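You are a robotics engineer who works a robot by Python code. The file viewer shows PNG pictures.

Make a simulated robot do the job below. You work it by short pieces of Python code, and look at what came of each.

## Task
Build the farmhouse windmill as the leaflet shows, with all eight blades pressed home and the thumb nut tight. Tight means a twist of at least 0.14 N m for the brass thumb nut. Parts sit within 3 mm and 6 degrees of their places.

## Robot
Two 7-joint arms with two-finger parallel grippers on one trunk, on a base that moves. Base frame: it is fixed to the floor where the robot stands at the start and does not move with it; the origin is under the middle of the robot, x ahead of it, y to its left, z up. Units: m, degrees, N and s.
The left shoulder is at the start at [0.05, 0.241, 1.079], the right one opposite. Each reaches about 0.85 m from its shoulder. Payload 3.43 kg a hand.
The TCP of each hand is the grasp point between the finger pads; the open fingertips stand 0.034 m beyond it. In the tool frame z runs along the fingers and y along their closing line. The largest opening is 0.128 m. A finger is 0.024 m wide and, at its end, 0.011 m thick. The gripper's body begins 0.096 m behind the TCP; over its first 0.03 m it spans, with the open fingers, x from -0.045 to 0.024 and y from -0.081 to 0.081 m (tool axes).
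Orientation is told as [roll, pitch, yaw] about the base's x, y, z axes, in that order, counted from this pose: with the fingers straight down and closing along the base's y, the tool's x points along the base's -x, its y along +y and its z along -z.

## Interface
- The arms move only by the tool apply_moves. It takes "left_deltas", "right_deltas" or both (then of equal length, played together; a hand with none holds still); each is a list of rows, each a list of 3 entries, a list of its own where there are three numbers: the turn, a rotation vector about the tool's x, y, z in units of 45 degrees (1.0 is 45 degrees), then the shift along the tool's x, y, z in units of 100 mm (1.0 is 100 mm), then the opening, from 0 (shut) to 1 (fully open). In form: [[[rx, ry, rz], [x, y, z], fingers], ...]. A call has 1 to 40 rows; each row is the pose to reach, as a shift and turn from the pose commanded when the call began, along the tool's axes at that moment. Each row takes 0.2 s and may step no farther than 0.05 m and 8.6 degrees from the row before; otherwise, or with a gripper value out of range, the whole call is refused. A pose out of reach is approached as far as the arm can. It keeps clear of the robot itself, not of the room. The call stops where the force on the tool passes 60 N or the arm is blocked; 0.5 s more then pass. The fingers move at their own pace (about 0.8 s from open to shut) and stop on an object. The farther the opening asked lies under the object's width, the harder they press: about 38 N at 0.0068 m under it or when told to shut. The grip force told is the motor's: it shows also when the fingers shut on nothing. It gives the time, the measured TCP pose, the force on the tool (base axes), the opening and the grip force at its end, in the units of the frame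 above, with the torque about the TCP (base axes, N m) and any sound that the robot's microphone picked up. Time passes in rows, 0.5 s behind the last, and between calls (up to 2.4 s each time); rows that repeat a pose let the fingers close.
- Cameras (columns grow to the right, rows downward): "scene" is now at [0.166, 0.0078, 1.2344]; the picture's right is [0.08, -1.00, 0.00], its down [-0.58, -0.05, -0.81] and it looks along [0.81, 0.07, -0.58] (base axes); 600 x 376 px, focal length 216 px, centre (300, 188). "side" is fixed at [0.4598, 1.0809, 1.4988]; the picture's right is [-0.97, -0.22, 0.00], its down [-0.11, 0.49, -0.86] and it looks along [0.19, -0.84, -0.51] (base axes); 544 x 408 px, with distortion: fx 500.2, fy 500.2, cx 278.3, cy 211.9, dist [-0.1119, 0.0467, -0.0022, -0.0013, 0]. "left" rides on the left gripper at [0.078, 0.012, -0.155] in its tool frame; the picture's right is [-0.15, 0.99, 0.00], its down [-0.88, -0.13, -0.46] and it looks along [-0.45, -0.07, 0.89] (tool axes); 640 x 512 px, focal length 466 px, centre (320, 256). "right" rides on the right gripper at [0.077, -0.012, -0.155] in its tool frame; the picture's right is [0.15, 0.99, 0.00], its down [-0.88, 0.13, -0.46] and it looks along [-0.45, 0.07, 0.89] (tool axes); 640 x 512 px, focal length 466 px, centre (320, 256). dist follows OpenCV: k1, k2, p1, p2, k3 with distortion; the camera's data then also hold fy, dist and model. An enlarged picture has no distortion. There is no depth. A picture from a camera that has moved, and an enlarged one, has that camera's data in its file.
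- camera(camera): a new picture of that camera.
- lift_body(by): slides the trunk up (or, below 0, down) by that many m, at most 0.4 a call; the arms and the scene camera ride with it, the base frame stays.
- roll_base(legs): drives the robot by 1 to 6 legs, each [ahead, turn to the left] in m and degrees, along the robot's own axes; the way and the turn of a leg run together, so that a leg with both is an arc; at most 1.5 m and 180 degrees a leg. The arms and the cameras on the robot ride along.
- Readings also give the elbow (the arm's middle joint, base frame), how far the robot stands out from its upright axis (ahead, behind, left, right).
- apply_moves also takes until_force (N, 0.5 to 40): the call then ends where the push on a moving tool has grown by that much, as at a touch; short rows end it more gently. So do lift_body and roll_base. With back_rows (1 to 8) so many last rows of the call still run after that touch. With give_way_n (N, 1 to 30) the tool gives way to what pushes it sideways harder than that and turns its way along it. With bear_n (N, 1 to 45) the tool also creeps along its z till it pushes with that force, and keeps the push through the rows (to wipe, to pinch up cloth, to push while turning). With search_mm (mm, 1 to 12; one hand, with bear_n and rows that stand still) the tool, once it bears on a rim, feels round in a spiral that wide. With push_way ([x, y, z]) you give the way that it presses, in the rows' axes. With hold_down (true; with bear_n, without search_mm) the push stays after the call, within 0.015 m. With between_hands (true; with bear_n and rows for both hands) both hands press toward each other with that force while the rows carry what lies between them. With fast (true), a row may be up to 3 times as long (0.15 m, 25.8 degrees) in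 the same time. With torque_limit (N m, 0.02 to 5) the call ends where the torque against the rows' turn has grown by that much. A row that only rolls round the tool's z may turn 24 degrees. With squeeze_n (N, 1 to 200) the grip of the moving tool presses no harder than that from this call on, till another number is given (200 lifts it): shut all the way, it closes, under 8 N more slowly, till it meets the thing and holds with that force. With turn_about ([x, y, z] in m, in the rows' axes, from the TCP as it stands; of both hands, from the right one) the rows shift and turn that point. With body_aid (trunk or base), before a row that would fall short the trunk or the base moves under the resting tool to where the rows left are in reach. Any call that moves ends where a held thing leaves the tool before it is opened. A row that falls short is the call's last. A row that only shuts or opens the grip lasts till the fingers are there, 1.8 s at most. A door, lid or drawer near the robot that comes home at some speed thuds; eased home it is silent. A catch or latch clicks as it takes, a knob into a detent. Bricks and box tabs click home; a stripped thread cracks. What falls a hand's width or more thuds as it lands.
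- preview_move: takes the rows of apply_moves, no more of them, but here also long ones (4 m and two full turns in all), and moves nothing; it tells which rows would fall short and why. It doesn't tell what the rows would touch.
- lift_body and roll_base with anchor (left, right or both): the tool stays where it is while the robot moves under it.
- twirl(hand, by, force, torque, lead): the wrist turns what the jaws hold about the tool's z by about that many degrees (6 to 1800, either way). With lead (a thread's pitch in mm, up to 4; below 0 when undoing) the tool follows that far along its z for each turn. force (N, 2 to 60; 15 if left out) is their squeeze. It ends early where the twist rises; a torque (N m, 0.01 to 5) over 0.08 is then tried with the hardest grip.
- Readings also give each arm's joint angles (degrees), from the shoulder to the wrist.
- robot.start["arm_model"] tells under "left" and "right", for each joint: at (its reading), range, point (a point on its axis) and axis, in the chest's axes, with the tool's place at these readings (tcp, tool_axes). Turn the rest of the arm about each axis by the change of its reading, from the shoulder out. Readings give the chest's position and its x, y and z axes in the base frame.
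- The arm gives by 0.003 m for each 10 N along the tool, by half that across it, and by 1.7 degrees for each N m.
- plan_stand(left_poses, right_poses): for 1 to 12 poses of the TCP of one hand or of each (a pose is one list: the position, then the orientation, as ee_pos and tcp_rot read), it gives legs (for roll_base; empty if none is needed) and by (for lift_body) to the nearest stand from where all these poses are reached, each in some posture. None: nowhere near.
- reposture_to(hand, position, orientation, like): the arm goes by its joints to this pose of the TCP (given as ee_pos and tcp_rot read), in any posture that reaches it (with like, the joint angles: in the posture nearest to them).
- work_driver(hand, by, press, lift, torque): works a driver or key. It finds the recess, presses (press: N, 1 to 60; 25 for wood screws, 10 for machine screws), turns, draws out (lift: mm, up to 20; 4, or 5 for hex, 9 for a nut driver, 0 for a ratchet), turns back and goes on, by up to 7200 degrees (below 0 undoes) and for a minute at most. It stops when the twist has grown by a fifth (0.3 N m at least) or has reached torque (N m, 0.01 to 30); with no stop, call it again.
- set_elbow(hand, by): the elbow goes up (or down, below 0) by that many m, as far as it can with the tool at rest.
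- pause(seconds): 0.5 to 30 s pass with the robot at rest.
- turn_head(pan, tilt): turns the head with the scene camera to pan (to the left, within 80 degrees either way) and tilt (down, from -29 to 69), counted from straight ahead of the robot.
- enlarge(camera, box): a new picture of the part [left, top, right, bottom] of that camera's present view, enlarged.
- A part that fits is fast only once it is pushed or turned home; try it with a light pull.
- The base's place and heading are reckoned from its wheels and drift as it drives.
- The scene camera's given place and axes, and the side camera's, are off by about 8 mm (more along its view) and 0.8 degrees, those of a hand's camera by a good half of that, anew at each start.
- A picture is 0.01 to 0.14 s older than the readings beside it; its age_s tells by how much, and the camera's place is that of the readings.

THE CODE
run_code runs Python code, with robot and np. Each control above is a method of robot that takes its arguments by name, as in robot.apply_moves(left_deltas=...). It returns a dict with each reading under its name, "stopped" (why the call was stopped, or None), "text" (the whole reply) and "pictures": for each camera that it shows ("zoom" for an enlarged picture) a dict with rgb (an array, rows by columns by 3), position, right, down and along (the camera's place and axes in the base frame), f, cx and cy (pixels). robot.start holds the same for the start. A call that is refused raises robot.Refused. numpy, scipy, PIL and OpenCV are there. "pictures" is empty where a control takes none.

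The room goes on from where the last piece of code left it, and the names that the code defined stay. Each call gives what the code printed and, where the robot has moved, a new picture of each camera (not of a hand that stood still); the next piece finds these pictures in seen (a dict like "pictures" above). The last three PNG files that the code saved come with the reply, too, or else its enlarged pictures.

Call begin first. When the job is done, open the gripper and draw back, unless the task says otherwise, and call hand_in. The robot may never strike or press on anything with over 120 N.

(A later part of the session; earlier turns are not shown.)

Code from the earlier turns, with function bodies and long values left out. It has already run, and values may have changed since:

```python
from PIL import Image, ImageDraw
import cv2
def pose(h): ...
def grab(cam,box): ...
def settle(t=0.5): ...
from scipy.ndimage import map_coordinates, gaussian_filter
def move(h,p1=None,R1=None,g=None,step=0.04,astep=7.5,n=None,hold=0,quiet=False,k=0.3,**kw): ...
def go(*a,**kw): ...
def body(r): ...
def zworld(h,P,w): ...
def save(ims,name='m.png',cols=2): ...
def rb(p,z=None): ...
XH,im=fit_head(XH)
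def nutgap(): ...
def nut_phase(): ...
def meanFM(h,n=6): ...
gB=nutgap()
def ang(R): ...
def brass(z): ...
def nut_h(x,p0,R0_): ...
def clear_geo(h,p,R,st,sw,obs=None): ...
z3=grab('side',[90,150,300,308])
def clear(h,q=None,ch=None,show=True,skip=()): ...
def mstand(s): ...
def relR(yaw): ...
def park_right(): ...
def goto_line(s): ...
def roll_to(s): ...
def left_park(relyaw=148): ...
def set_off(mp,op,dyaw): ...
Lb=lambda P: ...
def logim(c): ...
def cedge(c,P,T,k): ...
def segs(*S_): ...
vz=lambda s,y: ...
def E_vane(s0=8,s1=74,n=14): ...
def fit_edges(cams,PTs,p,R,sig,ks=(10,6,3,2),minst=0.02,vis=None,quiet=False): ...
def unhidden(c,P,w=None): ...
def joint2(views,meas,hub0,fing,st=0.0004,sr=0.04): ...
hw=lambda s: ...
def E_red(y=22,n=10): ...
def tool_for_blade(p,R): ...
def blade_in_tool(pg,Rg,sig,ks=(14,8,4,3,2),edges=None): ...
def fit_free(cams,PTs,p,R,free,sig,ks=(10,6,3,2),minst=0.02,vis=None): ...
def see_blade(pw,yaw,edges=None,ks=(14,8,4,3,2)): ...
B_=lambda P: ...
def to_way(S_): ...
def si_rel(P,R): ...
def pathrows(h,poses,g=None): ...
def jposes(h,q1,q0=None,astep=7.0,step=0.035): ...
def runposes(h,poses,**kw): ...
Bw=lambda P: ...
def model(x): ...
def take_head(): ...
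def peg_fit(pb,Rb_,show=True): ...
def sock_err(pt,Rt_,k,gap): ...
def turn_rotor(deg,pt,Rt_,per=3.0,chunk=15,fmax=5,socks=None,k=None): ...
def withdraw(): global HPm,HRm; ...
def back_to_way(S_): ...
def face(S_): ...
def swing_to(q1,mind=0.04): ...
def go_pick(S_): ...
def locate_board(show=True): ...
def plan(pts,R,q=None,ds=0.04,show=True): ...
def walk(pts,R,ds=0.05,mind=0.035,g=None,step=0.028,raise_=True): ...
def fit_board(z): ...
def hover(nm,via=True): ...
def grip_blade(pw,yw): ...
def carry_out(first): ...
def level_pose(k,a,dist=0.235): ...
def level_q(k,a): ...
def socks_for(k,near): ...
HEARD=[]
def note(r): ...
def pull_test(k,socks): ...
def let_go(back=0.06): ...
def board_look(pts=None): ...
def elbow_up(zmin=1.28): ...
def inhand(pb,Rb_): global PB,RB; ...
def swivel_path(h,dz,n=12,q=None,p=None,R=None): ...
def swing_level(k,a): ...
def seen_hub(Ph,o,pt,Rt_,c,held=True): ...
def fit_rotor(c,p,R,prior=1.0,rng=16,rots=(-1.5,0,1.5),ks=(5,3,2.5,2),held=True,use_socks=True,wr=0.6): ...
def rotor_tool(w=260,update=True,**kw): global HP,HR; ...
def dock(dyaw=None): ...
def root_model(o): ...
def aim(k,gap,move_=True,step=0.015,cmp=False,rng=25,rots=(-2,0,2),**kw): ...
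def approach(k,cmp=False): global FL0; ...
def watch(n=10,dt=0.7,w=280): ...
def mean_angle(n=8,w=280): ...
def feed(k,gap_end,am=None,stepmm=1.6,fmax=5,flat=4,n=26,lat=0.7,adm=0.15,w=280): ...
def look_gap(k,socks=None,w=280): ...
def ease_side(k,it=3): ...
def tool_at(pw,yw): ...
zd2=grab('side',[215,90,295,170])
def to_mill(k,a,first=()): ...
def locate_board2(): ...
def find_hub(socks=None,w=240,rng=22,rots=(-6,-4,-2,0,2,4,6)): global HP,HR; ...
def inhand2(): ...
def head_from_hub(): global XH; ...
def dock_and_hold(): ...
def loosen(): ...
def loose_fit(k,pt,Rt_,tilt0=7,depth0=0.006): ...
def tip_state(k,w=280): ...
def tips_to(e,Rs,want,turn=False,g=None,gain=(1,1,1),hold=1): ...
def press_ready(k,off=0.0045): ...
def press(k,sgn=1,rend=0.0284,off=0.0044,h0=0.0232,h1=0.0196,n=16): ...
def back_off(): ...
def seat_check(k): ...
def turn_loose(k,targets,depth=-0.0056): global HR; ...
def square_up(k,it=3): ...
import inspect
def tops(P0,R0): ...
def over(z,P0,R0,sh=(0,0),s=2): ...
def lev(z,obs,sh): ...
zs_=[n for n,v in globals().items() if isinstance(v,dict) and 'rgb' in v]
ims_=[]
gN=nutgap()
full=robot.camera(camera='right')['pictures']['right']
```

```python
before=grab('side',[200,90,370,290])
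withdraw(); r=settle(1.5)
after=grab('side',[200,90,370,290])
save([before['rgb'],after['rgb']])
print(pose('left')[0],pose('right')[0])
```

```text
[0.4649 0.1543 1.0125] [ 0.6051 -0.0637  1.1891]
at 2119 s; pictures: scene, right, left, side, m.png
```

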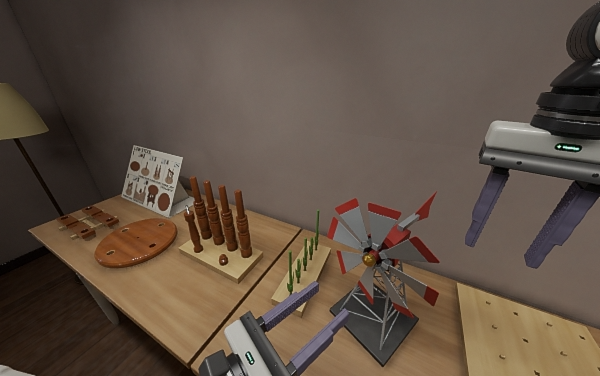

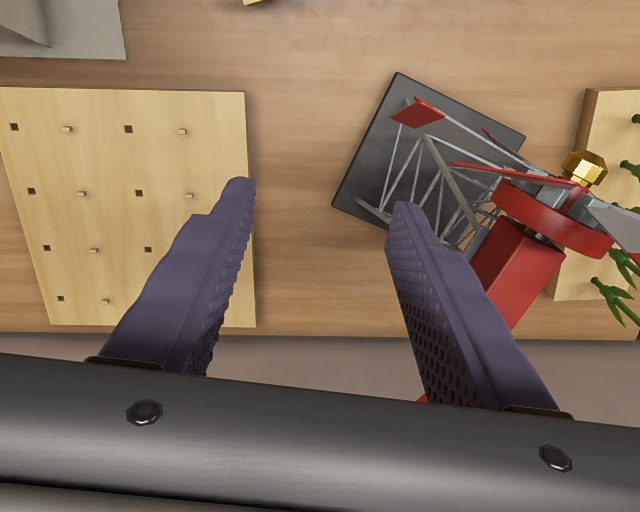

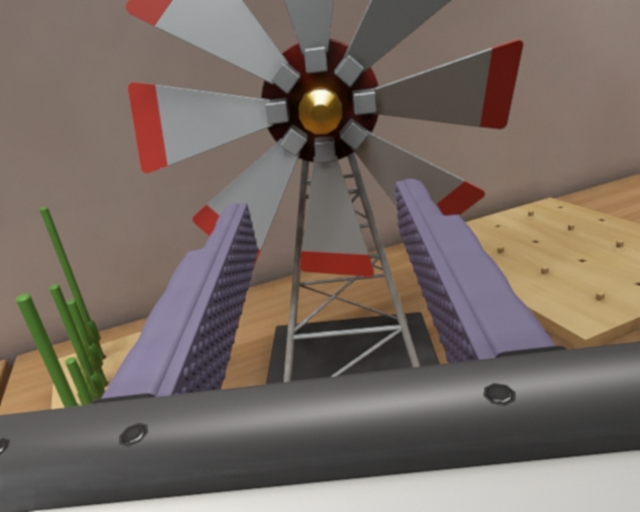

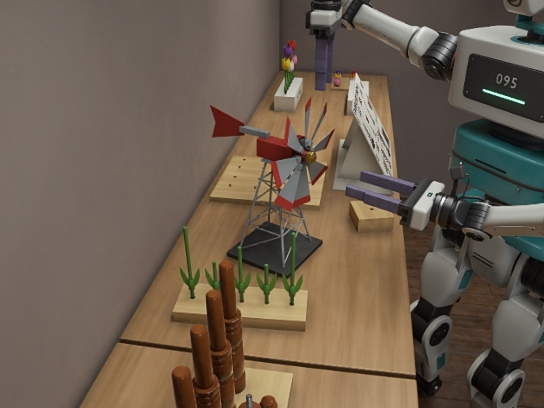

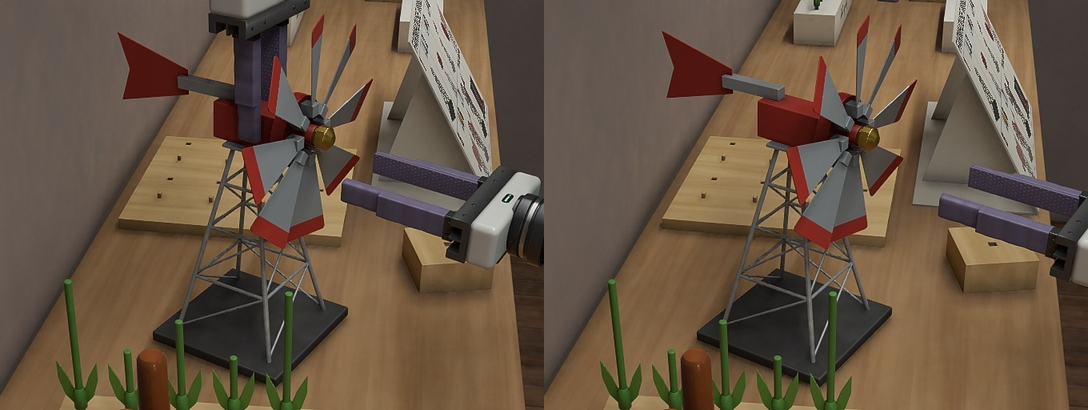

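```python
z1_=grab('side',[245,118,305,178]); z2_=grab('side',[205,95,285,155])
s0=robot.start['pictures']['side']['rgb']; s1=robot.camera(camera='side')['pictures']['side']['rgb']
save([cv2.resize(z1_['rgb'],(544,408)),cv2.resize(z2_['rgb'],(544,408)),s0,s1])
c0_=cv2.resize(s0[130:340,160:410],None,fx=3,fy=3,interpolation=cv2.INTER_CUBIC); c1_=cv2.resize(s1[130:340,160:410],None,fx=3,fy=3,interpolation=cv2.INTER_CUBIC)
save([c0_,c1_],name='cmp.png')
Image.open('leaf.png').save('leaf2.png')
```

```text
at 2119 s; pictures: m.png, cmp.png, leaf2.png
```

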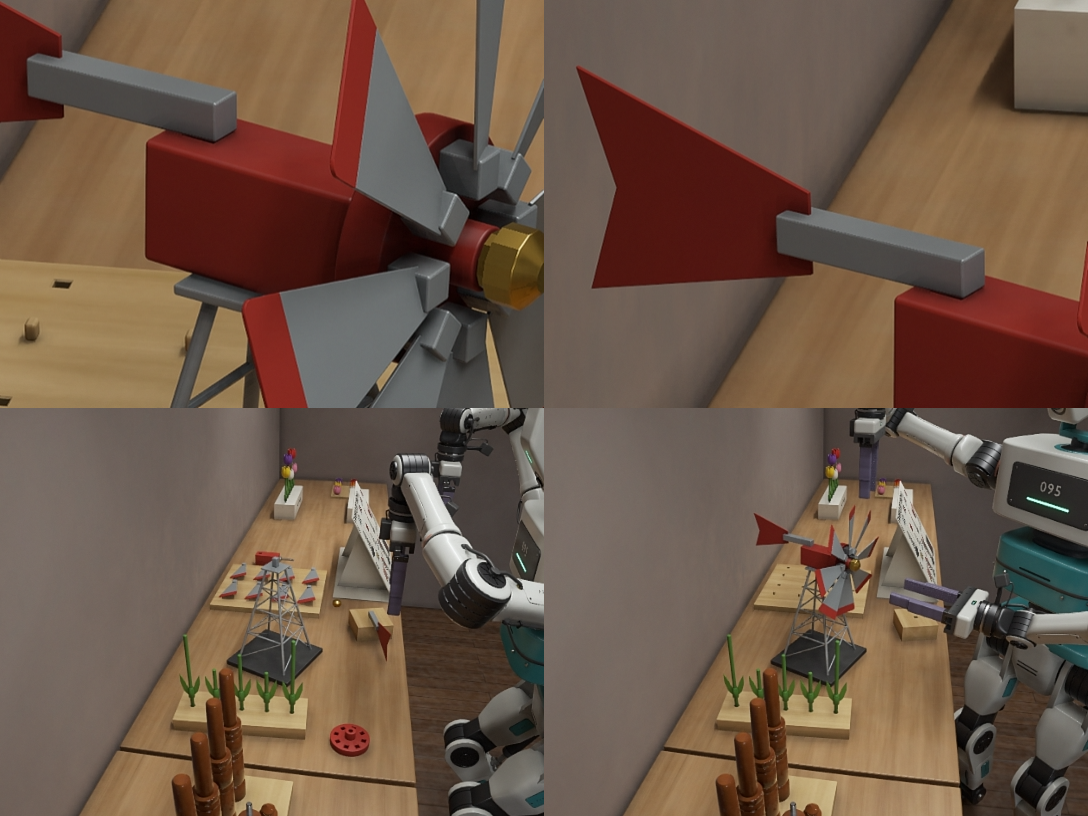

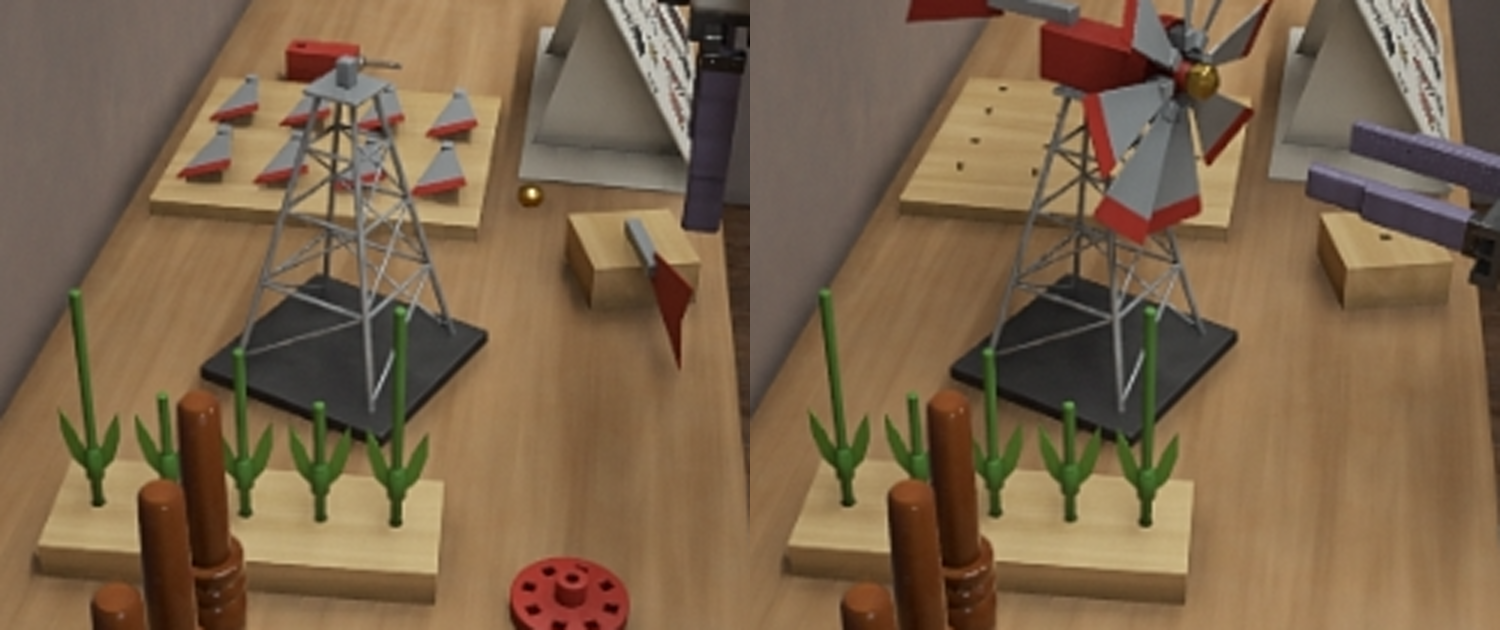

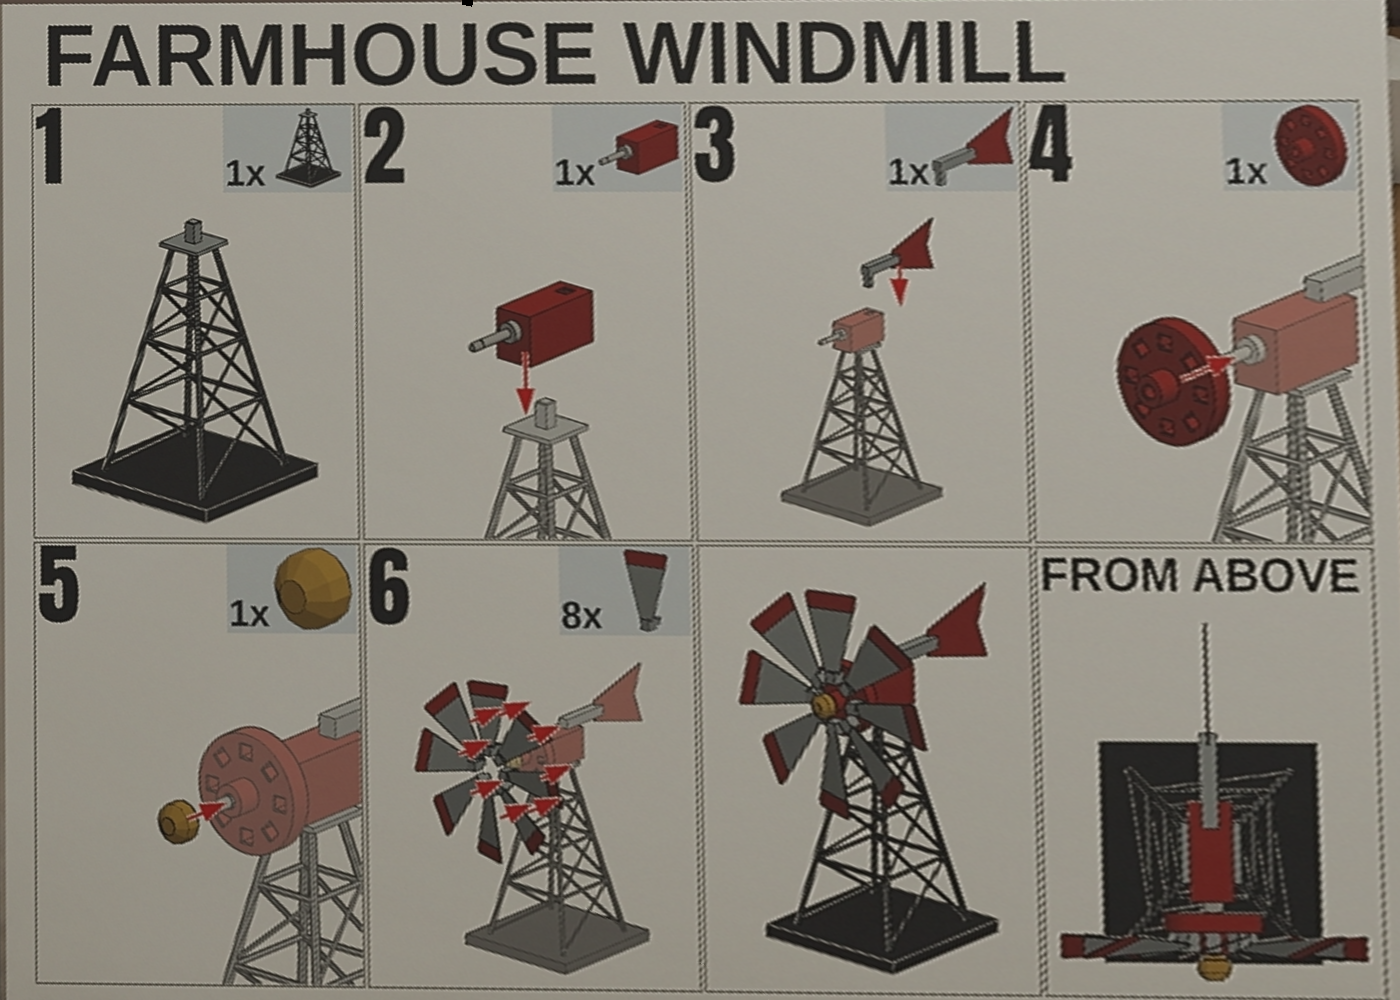

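```python
def rewarp(src,dst):
    Hm=np.array([[dst['f']/src['f'],0,dst['cx']-src['cx']*dst['f']/src['f']],[0,dst['f']/src['f'],dst['cy']-src['cy']*dst['f']/src['f']]])
    return cv2.warpAffine(src['rgb'],Hm,dst['rgb'].shape[1::-1],flags=cv2.INTER_CUBIC)
cur=grab('side',[245,125,305,175])
outs_=[cur['rgb'],rewarp(zd2,cur),rewarp(z3,cur)]
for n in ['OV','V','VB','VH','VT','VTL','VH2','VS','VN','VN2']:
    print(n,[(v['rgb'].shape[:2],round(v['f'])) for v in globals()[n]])
save(outs_)
print(XH)
```

```text
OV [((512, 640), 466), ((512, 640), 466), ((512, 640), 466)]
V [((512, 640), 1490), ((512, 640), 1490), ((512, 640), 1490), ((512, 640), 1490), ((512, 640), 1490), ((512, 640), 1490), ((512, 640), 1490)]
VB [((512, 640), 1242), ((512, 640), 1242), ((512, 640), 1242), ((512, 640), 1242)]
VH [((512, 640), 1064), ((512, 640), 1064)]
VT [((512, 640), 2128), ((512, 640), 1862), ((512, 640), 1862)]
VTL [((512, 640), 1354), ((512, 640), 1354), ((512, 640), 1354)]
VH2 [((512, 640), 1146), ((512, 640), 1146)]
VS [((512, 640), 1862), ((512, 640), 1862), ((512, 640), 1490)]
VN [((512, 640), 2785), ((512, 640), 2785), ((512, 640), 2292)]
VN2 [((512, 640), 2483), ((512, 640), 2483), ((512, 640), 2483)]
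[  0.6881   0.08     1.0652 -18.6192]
at 2119 s; pictures: m.png
```

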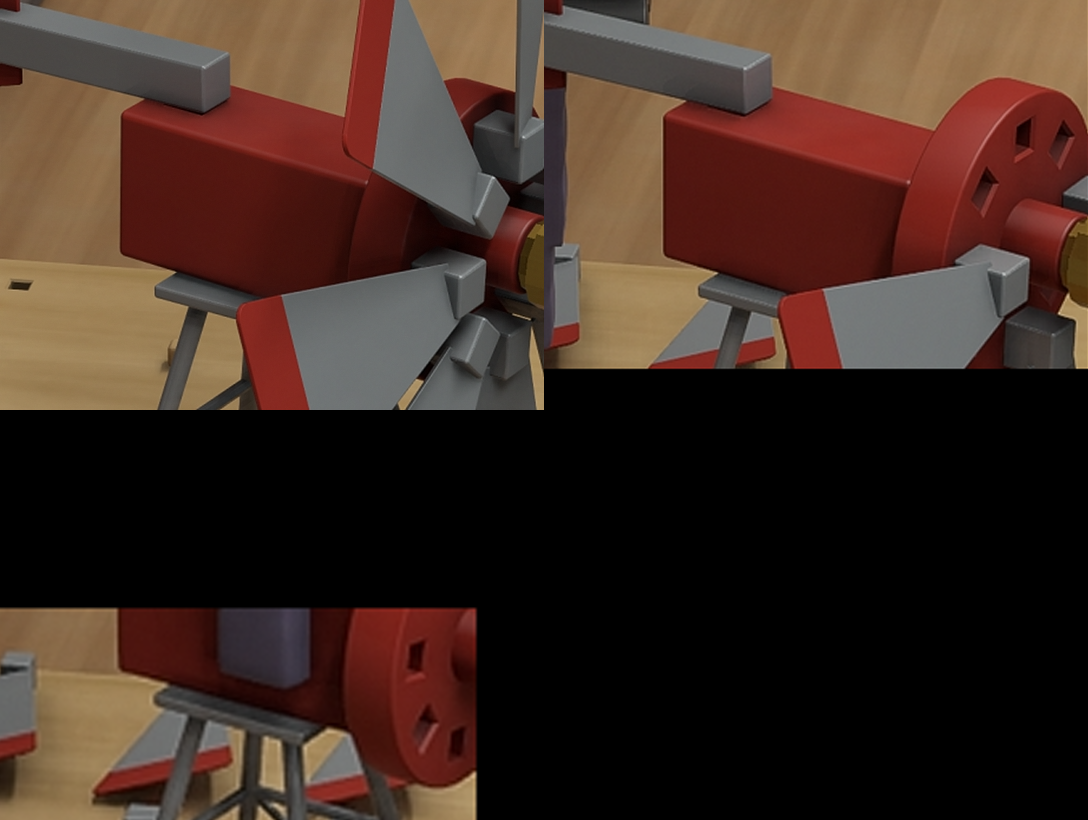

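```python
pj=XH[:3]+[0,0,-0.035]
za=zworld('right',pj,220); zb=grab('scene',[370,215,420,275])
save([za['rgb'],cv2.resize(zb['rgb'],(640,512))])
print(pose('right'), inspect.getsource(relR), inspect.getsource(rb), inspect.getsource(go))
```

```text
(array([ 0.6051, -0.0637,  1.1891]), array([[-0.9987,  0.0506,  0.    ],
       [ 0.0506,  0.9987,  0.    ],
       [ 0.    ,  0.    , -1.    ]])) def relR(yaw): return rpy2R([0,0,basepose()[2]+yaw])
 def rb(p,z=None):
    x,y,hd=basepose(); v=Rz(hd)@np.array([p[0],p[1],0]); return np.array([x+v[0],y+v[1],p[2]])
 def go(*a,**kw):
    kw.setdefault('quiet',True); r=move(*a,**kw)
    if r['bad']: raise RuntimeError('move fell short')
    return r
at 2119 s; pictures: m.png
```

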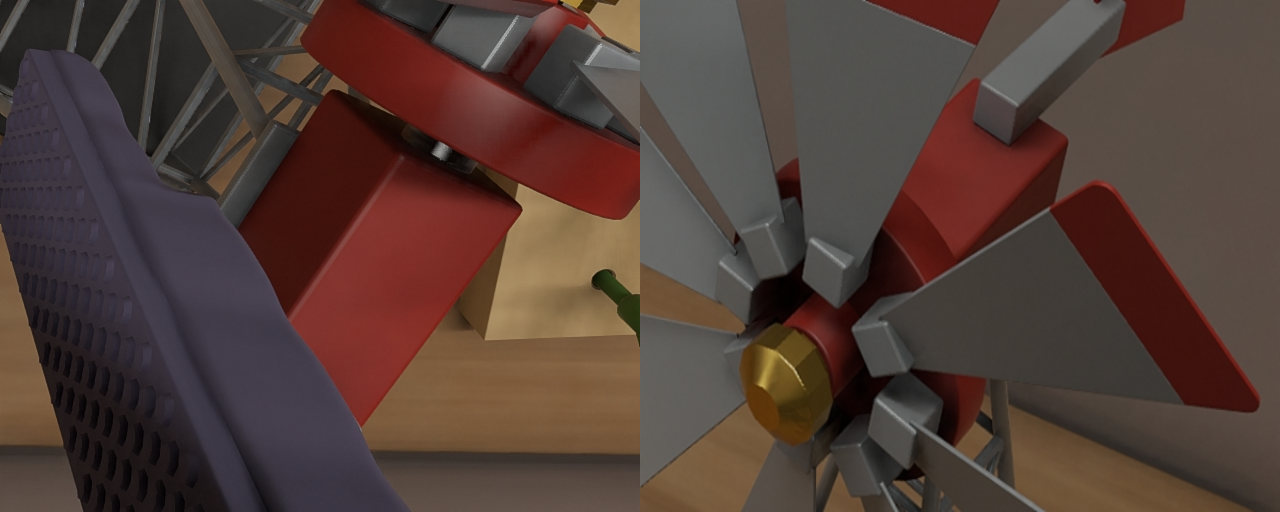

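```python
A_=cur['rgb'].astype(float); B_=rewarp(z3,cur).astype(float)
def edge(im,xs,y0f):
    red=gaussian_filter(np.log((im[...,0]+8)/(im[...,1]+8)),0.8); out=[]
    for x in xs:
        y0=int(y0f(x)); seg=red[y0-10:y0+11,x]; d=-np.diff(seg); i=np.argmax(d); w=d[max(0,i-2):i+3].clip(0); out.append(y0-10+0.5+(np.arange(max(0,i-2),max(0,i-2)+len(w))*w).sum()/w.sum())
    return np.array(out)
xs=np.arange(130,262,4); f0=lambda x:256+(x-122)*0.27
ea=edge(A_,xs,f0); eb=edge(B_,xs,f0)
pa=np.polyfit(xs,ea,1); pb=np.polyfit(xs,eb,1); print(pa,pb,'resid',np.std(ea-np.polyval(pa,xs)),np.std(eb-np.polyval(pb,xs)))
for x in (122,160,240,315): print(x,(np.polyval(pb,x)-np.polyval(pa,x)).round(2),'px higher now')
print('px/mm',cur['f']/np.linalg.norm(cur['position']-pj)/1e3,'tilt deg',np.degrees(np.arctan(pa[0])-np.arctan(pb[0])))
Image.fromarray(np.hstack([cv2.resize(np.clip(i[220:350,100:360]*1.6,0,255).astype(np.uint8),None,fx=2.5,fy=2.5,interpolation=cv2.INTER_CUBIC) for i in (B_,A_)])).save('m.png')
```

```text
[  0.3052 217.2201] [  0.2753 225.8042] resid 0.14474633277170515 0.39701159044558826
122 4.94 px higher now
160 3.8 px higher now
240 1.42 px higher now
315 -0.82 px higher now
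px/mm 3.6141357788785977 tilt deg 1.5783436129875028
at 2119 s; pictures: m.png
```

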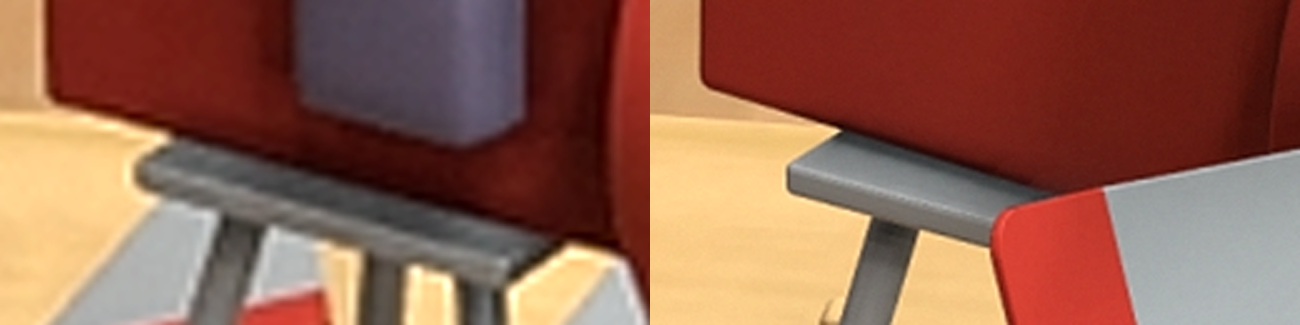

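```python
HEARD.clear()
r=body(robot.roll_base(legs=[[-0.15,0]]))
move('left',g=1.0,hold=4,k=0,quiet=True); move('right',g=1.0,hold=4,k=0,quiet=True)
r=robot.pause(seconds=8); print(r['text']); print(HEARD)
f1=grab('side',[200,90,370,290]); f2=grab('side',[250,100,360,210])
save([f1['rgb'],f2['rgb']])
```

```text
base [0.0167, -0.1713, 47.1] chest [0.0138, -0.1707, 1.2158] travel [-0.387, 0.014] stopped None
time: 2133.3
left_ee_pos: [0.3645, 0.0451, 1.0135]
left_tcp_rot: [143.0, 87.3, -55.2]
left_force: [0.3, -0.4, 0.4]
left_mean force: [0.06, 0.1, -0.03]
left_moment: [-0.04, -0.01, -0.02]
left_gripper_width: 0.1276
left_grasp_force: 0.1
left_joint angles: [82.0, 24.9, -126.0, 116.7, -63.8, -47.6, -42.4]
left_elbow: [-0.0218, 0.3159, 1.1647]
right_ee_pos: [0.5044, -0.1744, 1.1887]
right_tcp_rot: [0.1, -0.1, -3.1]
right_force: [-0.1, 0.6, 0.1]
right_mean force: [0.02, 0.05, 0.1]
right_moment: [0.01, -0.04, 0.03]
right_gripper_width: 0.1277
right_grasp_force: 0.0
right_joint angles: [139.6, 73.5, -104.9, 112.9, -63.4, 114.2, -86.4]
right_elbow: [0.4906, -0.4416, 1.2901]
trunk travel left (down, up): [-0.387, 0.014]
robot x, y, heading: [0.0167, -0.1713, 47.1]
stands out: [0.481, 0.28, 0.426, 0.598]
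chest position: [0.0138, -0.1707, 1.2158]
chest axes: [[0.6806, 0.7326, 0.0], [-0.7326, 0.6806, 0.0], [0.0, 0.0, 1.0]]
head pan, tilt: [-15.1, 28.1]
[]
at 2133 s; pictures: scene, right, left, side, m.png
```

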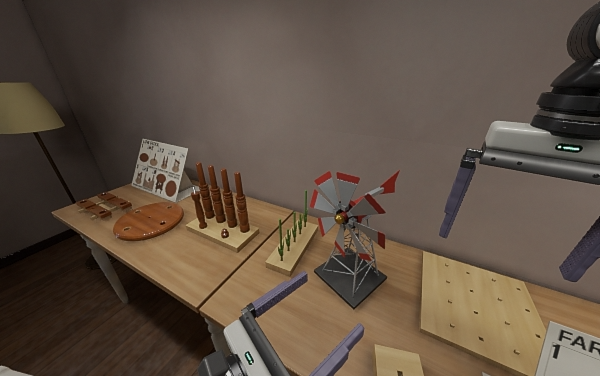

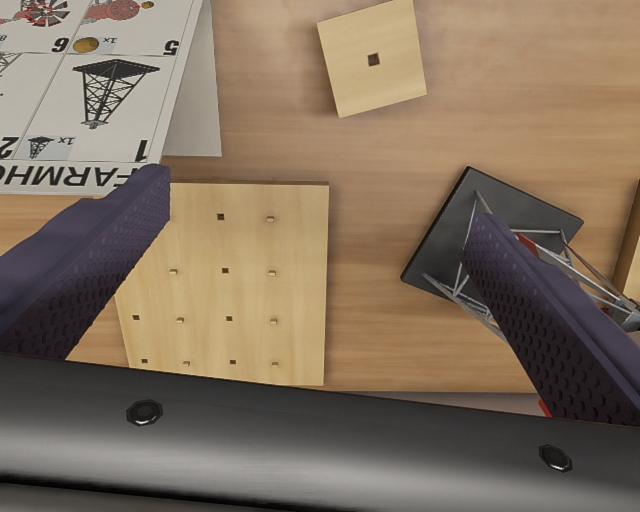

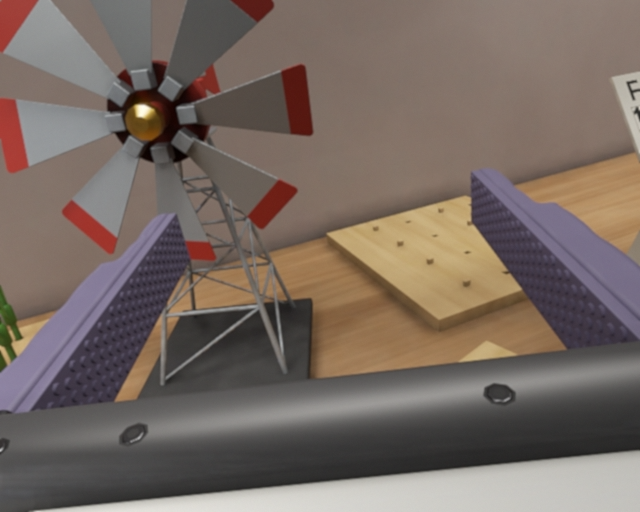

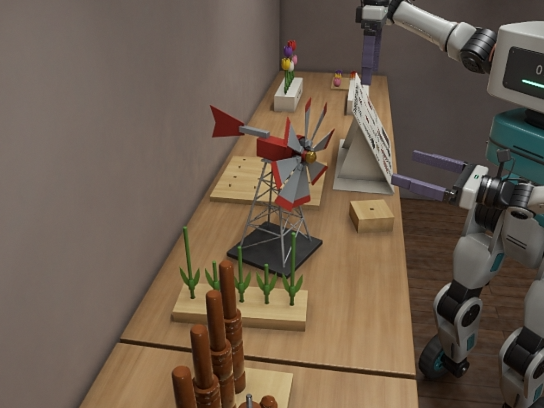

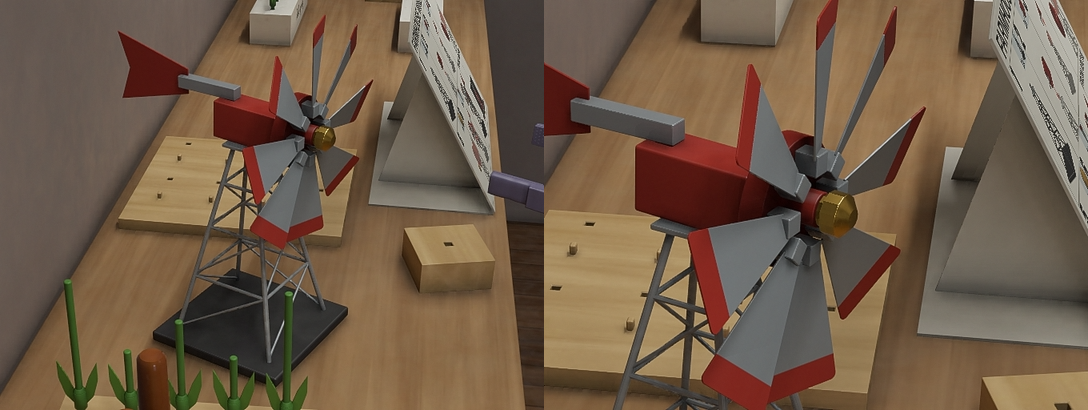

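Request:
hand_in()

```text
Handed in.
```

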